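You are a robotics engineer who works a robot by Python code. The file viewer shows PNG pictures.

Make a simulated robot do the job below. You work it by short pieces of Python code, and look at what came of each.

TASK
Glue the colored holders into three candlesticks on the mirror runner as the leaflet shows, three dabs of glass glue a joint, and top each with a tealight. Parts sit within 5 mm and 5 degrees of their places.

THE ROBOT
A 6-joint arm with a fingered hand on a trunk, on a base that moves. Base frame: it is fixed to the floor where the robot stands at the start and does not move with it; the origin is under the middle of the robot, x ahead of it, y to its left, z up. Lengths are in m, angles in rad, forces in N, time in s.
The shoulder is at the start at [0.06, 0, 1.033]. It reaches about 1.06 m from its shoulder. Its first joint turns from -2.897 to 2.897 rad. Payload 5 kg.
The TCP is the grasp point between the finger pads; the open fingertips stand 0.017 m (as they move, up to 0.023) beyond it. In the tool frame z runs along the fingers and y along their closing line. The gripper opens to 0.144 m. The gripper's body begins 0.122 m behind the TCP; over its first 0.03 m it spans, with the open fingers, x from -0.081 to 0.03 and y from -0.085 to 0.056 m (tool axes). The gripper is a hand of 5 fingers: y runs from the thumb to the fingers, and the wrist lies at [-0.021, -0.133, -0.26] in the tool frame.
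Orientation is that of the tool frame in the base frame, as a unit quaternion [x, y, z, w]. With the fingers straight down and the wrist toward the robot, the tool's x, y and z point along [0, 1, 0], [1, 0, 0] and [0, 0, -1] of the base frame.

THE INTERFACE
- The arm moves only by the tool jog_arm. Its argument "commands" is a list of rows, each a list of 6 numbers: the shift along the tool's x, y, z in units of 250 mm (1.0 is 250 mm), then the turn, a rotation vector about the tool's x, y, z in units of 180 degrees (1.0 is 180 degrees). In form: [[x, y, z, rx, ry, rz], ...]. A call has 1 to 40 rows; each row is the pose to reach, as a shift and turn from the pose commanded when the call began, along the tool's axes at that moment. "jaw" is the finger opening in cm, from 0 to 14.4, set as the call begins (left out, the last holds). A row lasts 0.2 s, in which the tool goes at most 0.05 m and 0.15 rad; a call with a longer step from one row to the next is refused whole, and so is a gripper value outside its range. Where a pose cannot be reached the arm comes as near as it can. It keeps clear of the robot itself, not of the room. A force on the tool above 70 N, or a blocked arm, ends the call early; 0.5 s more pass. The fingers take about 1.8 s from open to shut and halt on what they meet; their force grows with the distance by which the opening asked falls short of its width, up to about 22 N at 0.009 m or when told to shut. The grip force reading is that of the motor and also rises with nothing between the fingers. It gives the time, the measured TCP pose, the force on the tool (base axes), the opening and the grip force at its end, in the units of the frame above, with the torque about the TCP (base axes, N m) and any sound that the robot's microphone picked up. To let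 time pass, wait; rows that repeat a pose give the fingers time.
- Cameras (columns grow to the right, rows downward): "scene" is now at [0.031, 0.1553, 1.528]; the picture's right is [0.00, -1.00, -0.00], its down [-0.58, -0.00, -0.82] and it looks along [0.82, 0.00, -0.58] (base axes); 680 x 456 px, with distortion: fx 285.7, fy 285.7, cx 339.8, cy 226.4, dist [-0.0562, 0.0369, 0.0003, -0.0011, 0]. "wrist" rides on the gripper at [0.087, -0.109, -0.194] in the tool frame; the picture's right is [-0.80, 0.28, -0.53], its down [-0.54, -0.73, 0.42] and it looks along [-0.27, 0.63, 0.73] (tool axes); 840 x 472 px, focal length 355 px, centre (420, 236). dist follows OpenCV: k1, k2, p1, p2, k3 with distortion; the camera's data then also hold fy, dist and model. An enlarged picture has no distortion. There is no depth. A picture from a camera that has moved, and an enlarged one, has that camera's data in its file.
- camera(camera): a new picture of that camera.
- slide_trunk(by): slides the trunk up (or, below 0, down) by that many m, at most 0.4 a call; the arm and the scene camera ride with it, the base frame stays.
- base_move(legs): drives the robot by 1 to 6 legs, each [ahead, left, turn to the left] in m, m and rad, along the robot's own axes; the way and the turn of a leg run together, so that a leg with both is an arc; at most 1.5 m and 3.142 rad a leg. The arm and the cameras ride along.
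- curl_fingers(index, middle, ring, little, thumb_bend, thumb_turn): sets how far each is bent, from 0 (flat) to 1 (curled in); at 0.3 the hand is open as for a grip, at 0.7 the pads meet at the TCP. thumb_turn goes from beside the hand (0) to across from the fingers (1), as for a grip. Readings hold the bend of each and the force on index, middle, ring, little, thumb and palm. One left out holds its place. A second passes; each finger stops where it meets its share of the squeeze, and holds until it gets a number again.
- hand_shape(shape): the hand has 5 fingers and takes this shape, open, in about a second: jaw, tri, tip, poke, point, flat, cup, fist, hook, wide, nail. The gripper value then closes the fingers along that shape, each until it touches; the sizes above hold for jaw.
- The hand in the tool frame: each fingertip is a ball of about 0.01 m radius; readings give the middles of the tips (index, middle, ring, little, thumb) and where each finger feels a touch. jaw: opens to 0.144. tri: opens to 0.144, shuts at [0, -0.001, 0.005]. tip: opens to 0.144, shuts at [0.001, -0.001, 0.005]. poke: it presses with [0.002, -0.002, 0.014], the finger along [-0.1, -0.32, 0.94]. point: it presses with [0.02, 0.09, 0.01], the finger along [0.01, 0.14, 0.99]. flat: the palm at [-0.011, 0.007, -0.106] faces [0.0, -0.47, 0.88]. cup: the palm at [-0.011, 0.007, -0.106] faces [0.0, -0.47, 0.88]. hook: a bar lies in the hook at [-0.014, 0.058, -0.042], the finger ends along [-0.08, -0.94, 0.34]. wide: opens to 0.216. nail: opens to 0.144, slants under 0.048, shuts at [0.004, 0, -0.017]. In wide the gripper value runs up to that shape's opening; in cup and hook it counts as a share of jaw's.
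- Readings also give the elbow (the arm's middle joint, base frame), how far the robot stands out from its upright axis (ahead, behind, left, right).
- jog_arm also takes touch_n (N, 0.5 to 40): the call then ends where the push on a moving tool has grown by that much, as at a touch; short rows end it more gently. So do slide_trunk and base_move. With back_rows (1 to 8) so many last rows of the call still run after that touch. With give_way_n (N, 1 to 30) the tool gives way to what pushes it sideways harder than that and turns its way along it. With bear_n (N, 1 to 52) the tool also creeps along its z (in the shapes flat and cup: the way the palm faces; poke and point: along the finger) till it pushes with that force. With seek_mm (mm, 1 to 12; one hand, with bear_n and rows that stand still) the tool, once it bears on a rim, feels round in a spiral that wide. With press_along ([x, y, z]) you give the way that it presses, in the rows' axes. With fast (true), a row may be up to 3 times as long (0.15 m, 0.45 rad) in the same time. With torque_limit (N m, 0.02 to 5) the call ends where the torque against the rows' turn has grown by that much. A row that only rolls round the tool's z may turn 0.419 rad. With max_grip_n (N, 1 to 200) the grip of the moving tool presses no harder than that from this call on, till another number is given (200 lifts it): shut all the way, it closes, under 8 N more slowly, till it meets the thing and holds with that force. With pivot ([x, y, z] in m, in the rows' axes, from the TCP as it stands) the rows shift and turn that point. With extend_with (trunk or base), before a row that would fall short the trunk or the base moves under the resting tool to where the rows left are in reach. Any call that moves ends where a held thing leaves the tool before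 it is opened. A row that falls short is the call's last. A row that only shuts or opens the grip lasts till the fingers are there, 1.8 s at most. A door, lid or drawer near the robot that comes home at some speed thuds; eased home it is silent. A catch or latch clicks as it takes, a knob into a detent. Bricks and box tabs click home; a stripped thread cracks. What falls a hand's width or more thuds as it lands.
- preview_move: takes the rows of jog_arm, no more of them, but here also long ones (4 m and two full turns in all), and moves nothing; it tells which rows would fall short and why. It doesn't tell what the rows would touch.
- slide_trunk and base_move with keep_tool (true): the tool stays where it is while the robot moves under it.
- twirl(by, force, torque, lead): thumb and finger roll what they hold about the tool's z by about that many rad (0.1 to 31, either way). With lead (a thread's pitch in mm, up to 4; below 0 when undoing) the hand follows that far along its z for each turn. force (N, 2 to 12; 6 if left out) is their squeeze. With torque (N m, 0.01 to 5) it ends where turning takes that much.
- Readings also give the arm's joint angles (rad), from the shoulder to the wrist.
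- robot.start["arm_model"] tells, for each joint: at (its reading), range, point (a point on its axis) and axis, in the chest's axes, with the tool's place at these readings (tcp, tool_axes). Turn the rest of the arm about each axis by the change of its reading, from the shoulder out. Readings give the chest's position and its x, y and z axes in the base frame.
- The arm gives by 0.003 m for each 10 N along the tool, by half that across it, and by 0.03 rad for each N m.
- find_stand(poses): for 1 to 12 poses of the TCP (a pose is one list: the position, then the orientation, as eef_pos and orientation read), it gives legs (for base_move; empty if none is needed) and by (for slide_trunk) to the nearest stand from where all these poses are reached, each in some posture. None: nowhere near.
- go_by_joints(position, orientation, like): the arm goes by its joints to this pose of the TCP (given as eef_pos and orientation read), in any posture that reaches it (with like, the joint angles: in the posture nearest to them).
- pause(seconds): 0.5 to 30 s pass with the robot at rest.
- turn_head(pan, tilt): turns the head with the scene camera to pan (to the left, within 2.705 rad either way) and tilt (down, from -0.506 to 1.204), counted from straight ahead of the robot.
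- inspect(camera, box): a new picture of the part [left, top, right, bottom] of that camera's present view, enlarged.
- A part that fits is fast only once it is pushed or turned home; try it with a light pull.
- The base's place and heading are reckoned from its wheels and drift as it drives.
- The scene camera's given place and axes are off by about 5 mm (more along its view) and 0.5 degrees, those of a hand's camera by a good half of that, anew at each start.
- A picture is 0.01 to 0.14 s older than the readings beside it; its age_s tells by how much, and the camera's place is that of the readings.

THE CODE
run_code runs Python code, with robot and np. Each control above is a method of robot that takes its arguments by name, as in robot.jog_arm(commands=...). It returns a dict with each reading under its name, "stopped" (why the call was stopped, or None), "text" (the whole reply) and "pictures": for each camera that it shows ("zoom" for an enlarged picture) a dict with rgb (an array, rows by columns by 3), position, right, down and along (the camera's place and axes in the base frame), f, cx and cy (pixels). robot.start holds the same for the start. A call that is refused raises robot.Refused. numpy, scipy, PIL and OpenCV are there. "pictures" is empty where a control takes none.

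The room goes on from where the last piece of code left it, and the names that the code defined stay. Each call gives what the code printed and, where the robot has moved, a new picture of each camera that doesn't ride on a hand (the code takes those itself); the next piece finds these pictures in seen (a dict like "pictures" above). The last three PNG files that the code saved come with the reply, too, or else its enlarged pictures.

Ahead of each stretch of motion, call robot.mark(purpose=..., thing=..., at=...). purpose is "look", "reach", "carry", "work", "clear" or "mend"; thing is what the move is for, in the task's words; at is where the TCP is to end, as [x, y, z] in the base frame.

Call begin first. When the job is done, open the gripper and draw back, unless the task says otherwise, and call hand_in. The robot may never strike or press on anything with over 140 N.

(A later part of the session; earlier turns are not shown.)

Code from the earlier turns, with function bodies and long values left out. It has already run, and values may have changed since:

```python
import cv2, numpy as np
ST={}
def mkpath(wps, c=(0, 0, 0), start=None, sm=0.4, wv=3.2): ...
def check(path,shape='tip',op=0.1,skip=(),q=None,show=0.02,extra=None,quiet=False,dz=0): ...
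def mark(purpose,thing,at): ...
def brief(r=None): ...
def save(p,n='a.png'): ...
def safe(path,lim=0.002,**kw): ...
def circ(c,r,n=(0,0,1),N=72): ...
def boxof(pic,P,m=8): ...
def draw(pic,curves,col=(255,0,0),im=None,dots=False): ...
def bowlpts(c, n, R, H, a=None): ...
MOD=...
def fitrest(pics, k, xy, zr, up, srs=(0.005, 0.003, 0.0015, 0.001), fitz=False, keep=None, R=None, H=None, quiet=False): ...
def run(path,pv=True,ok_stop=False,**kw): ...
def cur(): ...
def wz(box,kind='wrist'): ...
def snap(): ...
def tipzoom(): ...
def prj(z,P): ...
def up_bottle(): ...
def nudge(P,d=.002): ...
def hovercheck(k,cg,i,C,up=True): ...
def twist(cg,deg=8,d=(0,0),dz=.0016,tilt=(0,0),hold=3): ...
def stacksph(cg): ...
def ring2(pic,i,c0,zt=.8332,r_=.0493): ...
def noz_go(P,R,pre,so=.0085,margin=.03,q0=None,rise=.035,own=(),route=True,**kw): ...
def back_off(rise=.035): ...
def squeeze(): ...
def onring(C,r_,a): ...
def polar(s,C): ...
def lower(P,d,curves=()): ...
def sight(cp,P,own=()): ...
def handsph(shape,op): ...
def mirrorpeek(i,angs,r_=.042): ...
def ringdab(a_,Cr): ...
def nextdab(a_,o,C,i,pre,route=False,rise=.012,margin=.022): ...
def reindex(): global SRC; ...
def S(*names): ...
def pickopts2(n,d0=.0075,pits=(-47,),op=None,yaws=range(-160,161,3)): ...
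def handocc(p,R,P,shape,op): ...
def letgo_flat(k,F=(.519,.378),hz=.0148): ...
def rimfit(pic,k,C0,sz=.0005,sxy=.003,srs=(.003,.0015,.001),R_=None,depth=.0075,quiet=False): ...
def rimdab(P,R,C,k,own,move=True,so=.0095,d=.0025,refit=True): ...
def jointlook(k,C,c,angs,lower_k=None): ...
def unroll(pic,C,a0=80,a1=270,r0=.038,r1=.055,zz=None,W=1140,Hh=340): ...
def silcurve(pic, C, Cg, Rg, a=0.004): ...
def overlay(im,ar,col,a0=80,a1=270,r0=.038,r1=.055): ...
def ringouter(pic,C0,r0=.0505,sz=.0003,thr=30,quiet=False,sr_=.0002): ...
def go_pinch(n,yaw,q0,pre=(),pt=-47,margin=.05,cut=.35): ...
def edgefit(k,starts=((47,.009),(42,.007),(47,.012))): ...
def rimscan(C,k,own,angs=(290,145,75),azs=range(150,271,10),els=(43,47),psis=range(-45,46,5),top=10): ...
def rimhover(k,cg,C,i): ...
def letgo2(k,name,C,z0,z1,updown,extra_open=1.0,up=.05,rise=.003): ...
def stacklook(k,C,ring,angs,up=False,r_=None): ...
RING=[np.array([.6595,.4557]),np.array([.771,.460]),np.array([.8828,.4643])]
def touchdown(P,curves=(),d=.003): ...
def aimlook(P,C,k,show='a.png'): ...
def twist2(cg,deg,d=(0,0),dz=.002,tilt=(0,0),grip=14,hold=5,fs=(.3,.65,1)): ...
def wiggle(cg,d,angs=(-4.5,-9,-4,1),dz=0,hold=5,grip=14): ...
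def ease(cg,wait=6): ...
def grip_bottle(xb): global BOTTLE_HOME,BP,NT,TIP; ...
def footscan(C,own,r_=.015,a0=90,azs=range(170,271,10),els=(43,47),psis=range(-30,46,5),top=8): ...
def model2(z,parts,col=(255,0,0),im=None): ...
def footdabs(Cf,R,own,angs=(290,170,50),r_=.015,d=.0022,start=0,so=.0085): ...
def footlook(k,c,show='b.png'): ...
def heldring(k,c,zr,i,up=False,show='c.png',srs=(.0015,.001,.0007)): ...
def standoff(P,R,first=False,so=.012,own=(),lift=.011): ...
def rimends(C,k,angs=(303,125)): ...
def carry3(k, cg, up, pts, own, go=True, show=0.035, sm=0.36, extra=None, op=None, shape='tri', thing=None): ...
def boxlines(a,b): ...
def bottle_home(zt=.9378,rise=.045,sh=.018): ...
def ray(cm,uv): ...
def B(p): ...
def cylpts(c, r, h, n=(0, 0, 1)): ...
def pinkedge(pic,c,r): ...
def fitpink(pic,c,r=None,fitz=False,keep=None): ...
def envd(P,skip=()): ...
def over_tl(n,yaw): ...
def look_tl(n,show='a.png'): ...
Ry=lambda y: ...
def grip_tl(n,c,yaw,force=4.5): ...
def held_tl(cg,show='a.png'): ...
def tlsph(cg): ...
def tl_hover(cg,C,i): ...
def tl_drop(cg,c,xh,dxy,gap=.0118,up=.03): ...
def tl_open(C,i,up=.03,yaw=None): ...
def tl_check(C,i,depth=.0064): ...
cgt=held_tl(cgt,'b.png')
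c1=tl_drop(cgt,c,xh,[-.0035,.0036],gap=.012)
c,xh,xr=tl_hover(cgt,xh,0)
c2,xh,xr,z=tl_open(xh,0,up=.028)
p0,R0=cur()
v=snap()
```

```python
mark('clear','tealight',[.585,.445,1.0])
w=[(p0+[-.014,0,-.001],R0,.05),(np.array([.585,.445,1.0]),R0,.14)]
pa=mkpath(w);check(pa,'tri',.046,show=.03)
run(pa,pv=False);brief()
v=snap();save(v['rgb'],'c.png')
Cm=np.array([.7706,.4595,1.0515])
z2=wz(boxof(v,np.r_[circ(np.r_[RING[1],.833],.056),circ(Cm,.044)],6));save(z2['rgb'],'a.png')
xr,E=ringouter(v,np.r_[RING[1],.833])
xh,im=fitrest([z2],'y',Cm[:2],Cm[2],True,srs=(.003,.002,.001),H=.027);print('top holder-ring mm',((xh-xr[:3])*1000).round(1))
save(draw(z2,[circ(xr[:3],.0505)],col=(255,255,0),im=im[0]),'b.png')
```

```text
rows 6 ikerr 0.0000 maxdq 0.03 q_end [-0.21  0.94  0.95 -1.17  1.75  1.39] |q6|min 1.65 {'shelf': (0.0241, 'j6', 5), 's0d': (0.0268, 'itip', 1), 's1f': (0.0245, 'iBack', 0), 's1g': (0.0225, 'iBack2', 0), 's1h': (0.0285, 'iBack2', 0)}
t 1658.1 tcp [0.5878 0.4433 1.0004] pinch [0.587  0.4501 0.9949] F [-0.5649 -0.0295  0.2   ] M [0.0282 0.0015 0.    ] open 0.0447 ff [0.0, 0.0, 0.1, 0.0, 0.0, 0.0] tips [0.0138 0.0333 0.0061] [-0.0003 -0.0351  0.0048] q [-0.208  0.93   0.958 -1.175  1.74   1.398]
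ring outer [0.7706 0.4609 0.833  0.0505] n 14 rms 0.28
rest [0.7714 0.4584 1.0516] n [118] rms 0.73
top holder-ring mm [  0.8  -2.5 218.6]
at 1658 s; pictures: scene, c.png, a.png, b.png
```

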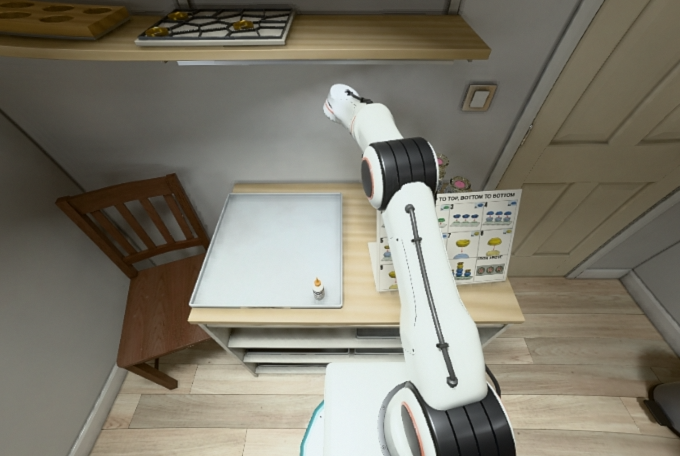

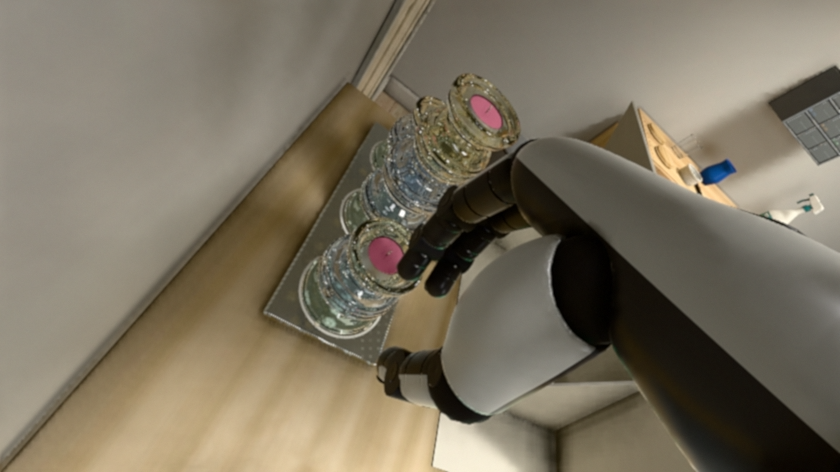

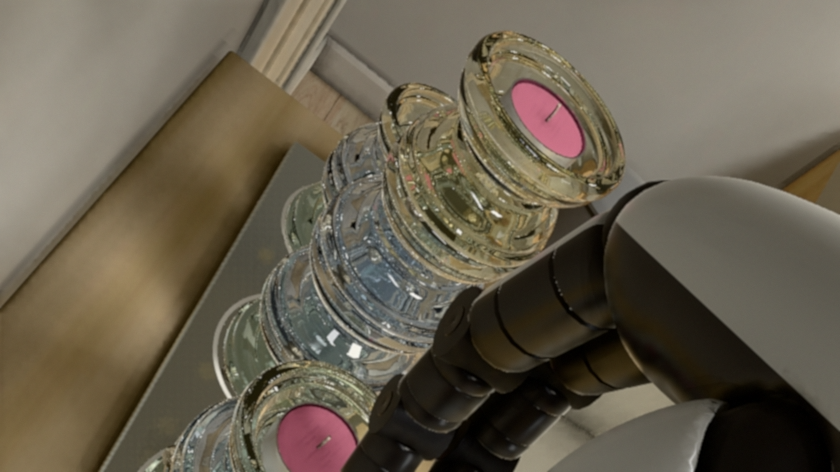

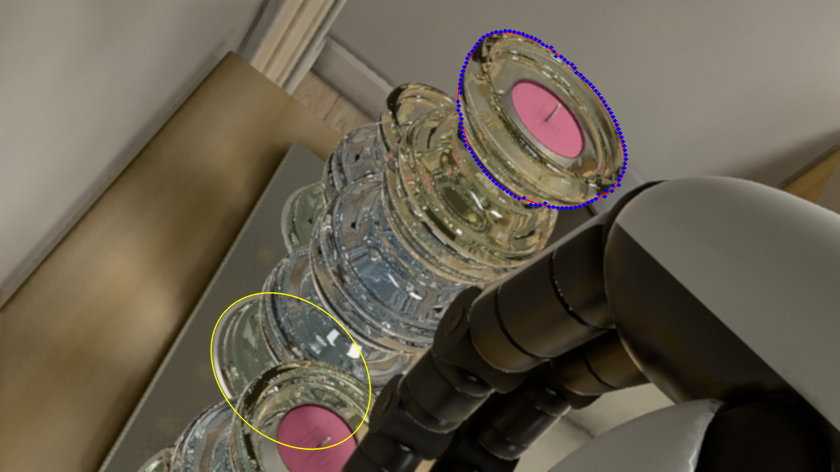

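```python
p0,R0=cur()
pv_=np.array([.545,.395,1.015])
mark('clear','tealight',pv_)
pa=mkpath([(pv_,Ry(-48),.16)]);o=safe(pa,shape='tri',op=.10,show=.06,lim=.015)
run(pa,jaw=9.0);brief()
v=snap();save(v['rgb'],'c.png')
z2=wz(boxof(v,np.r_[circ(np.r_[RING[1],.833],.056),circ(Cm,.044)],6));save(z2['rgb'],'a.png')
xr,E=ringouter(v,np.r_[RING[1],.833])
xh,im=fitrest([z2],'y',Cm[:2],Cm[2],True,srs=(.003,.002,.001),H=.027);print('top holder-ring mm',((xh-xr[:3])*1000).round(1))
save(draw(z2,[circ(xr[:3],.0505)],col=(255,255,0),im=im[0]),'b.png')
```

```text
rows 9 ikerr 0.0000 maxdq 0.11 q_end [-0.25  0.51  1.63 -1.07  0.98  1.33] |q6|min 0.98 {'wall': (0.0581, 'cam', 0), 'shelf': (0.0176, 'j6', 3), 's0d': (0.041, 'itip', 0)}
t 1660.2 tcp [0.5456 0.3958 1.0126] pinch [0.5413 0.4001 1.0076] F [0.2751 0.156  0.2   ] M [-0.0498  0.0045  0.01  ] open 0.0896 ff [0.0, 0.0, 0.0, 0.0, 0.0, 0.1] tips [0.0122 0.0549 0.0058] [-0.0001 -0.0556  0.0041] q [-0.246  0.517  1.618 -1.068  0.983  1.328]
ring outer [0.7698 0.4598 0.833  0.0505] n 8 rms 0.03
Traceback (most recent call last):
  File "code442", line 9, in <module>
    xh,im=fitrest([z2],'y',Cm[:2],Cm[2],True,srs=(.003,.002,.001),H=.027);print('top holder-ring mm',((xh-xr[:3])*1000).round(1))
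          ~~~~~~~^^^^^^^^^^^^^^^^^^^^^^^^^^^^^^^^^^^^^^^^^^^^^^^^^^^^^^^^
ValueError: need at least one array to concatenate
at 1660 s; pictures: scene, c.png, a.png
```

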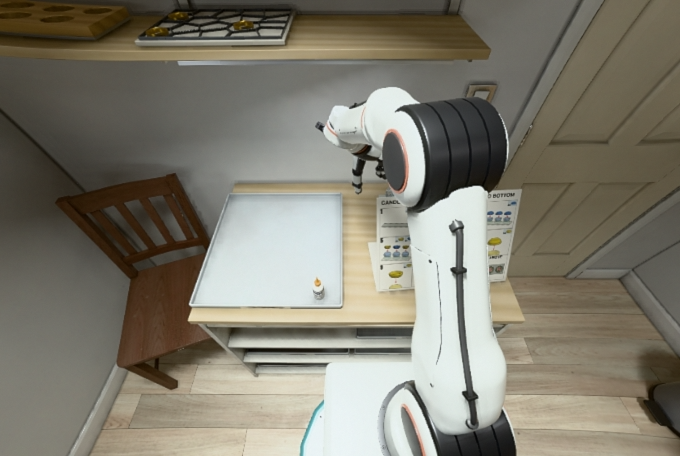

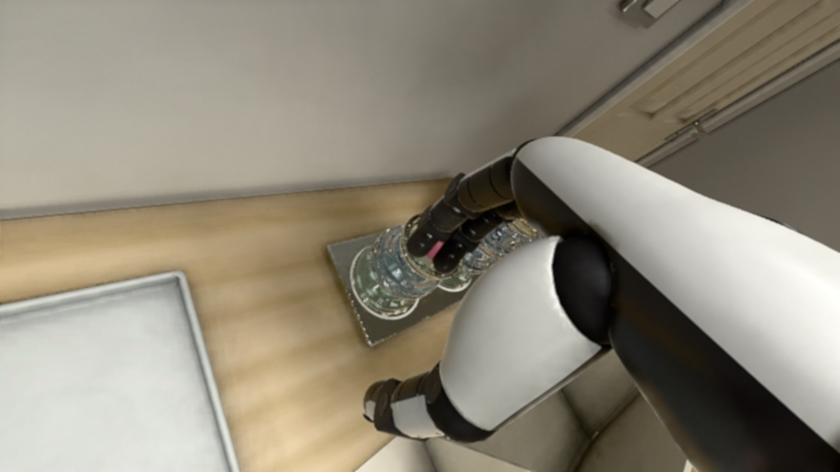

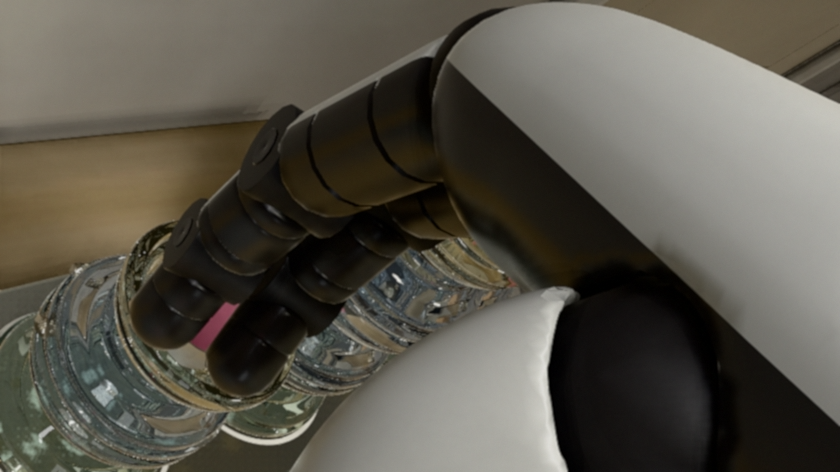

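```python
pv_=np.array([.36,.33,.975])
mark('clear','tealight',pv_)
pa=mkpath([(pv_,Ry(-80),.2)]);o=safe(pa,shape='tri',op=.10,show=.06,lim=.012)
run(pa);brief()
v=snap();save(v['rgb'],'c.png')
PP=np.r_[circ(np.r_[RING[0],.833],.056),circ(np.r_[RING[2],.833],.056),circ(Cm,.044)]
z2=wz(boxof(v,PP,6));save(z2['rgb'],'a.png')
sv=robot.camera(camera='scene')['pictures']['scene'];sv['kind']='scene'
zs=wz([378,145,482,205],'scene');save(zs['rgb'],'b.png')
```

```text
rows 7 ikerr 0.0000 maxdq 0.15 q_end [-0.59  0.81  1.23 -1.12  1.71  1.65] |q6|min 1.02 {'shelf': (0.047, 'j6', 0)}
t 1662.8 tcp [0.3599 0.3296 0.9759] pinch [0.3586 0.3355 0.9709] F [ 0.4011 -0.8995  0.4   ] M [ 0.0268  0.0297 -0.03  ] open 0.0897 ff [0.1, 0.0, 0.0, 0.0, 0.0, 0.0] tips [0.0122 0.0549 0.0058] [-0.0001 -0.0556  0.0041] q [-0.581  0.808  1.232 -1.112  1.71   1.648]
at 1663 s; pictures: scene, c.png, a.png, b.png
```

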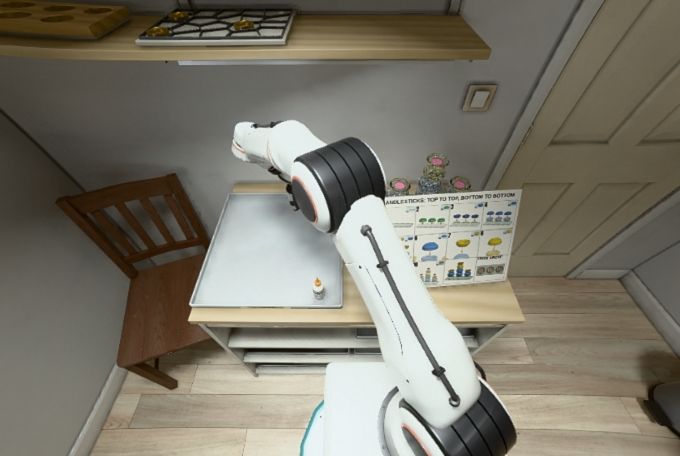

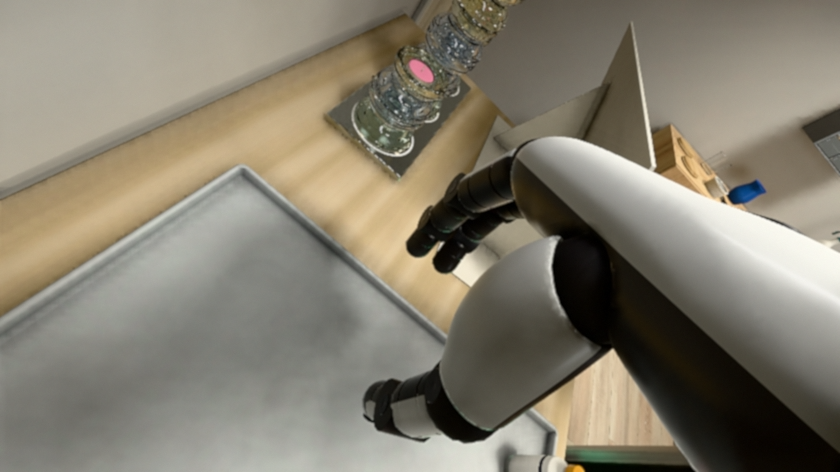

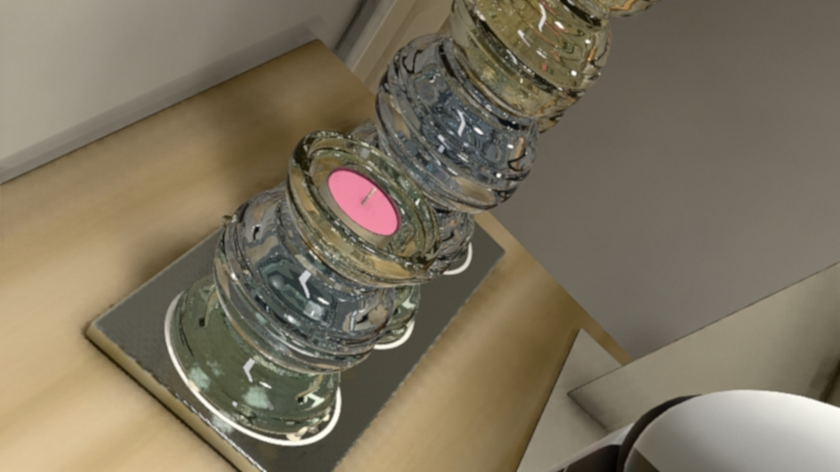

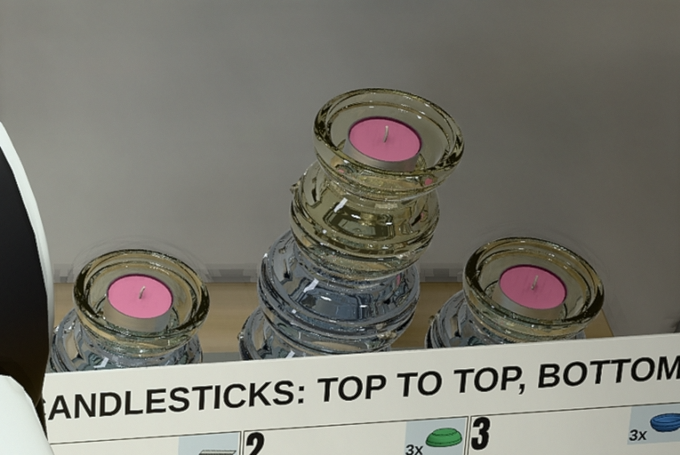

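```python
ims=[]
for i,C_ in enumerate(([.6594,.4565,.9433],[.7706,.4595,1.0515],[.8806,.4656,.9438])):
    C_=np.array(C_);z_=wz(boxof(sv,bowlpts(C_,[0,0,1],MOD['R']['y'],.027),4),'scene')
    xh,im=fitrest([z_],'y',C_[:2],C_[2],True,srs=(.005,.003,.0015),H=.027,keep=lambda P:P[:,2]>C_[2]-.01,quiet=True)
    y,E=fitpink(z_,xh-[0,0,.0055]);c_=np.r_[y[:2],xh[2]-.0055]
    print(i,'holder',xh,'minus ring mm',((xh[:2]-np.array(RING[i]))*1000).round(1),'tealight minus holder',((c_-xh)[:2]*1000).round(1),'r %.4f'%y[2])
    ims.append(draw(z_,[circ(c_,.019)],im=im[0])[:,100:580])
save(np.hstack(ims),'a.png')
zb=wz([295,262,345,312],'scene');zw=wz([455,75,505,120],'scene');save(np.hstack([zb['rgb'][:,120:560],zw['rgb'][:,120:560]]),'b.png')
im0=robot.start['pictures']['scene']['rgb'];save(cv2.resize(im0[95:132,355:395],None,fx=10,fy=10,interpolation=cv2.INTER_CUBIC),'c.png')
r=robot.pause(seconds=10);print(r['time'],r['opening'],r['finger forces'])
```

```text
0 holder [0.6587 0.4581 0.9433] minus ring mm [-0.8  2.4] tealight minus holder [-0.   2.3] r 0.0185
1 holder [0.7693 0.4613 1.0515] minus ring mm [-1.7  1.3] tealight minus holder [-1.2 -0.1] r 0.0186
2 holder [0.8813 0.4673 0.9438] minus ring mm [-1.5  3. ] tealight minus holder [-0.  -0.4] r 0.0186
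1672.8 0.0897 [0.0, 0.0, 0.0, 0.1, 0.0, 0.0]
at 1673 s; pictures: scene, a.png, b.png, c.png
```

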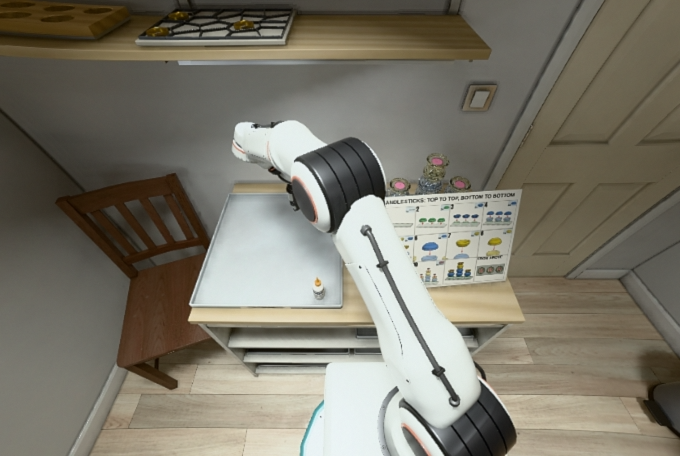

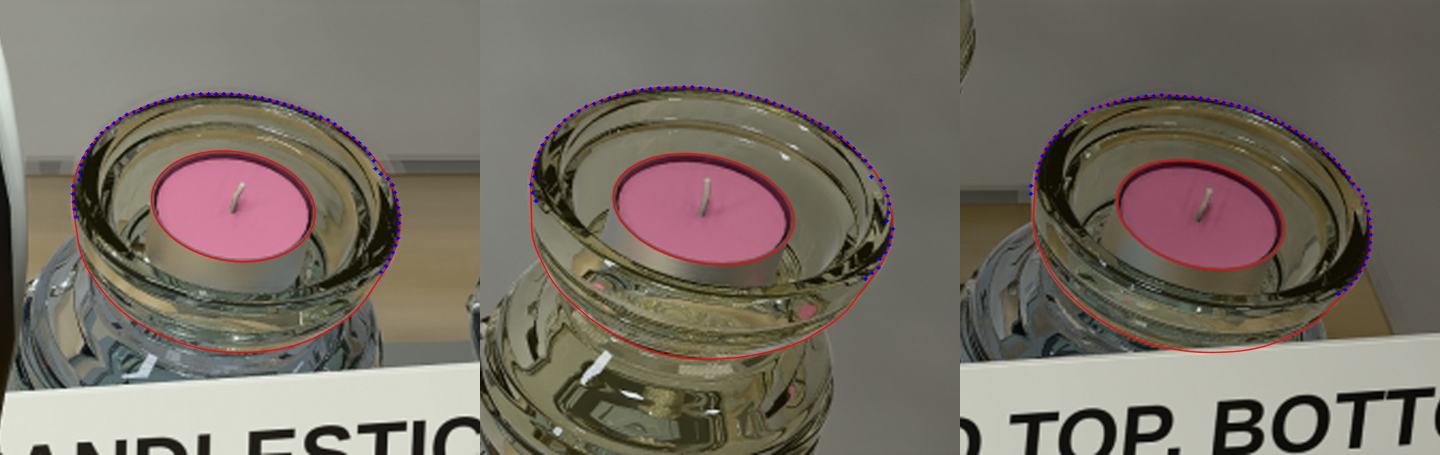

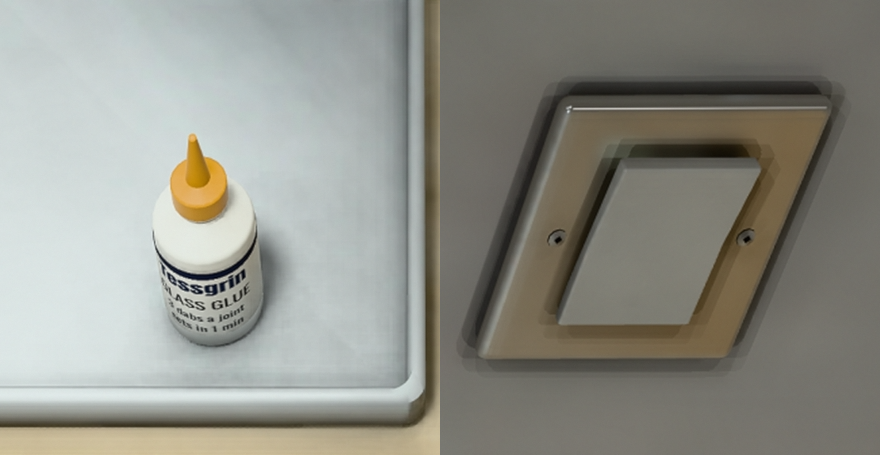

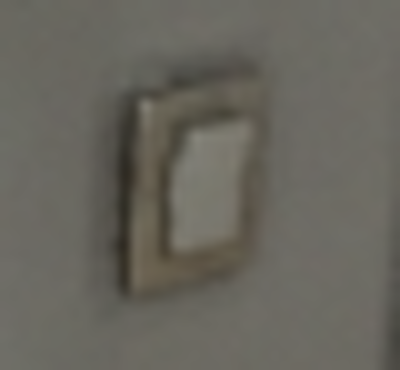

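Request:
hand_in()

```text
Handed in.
```

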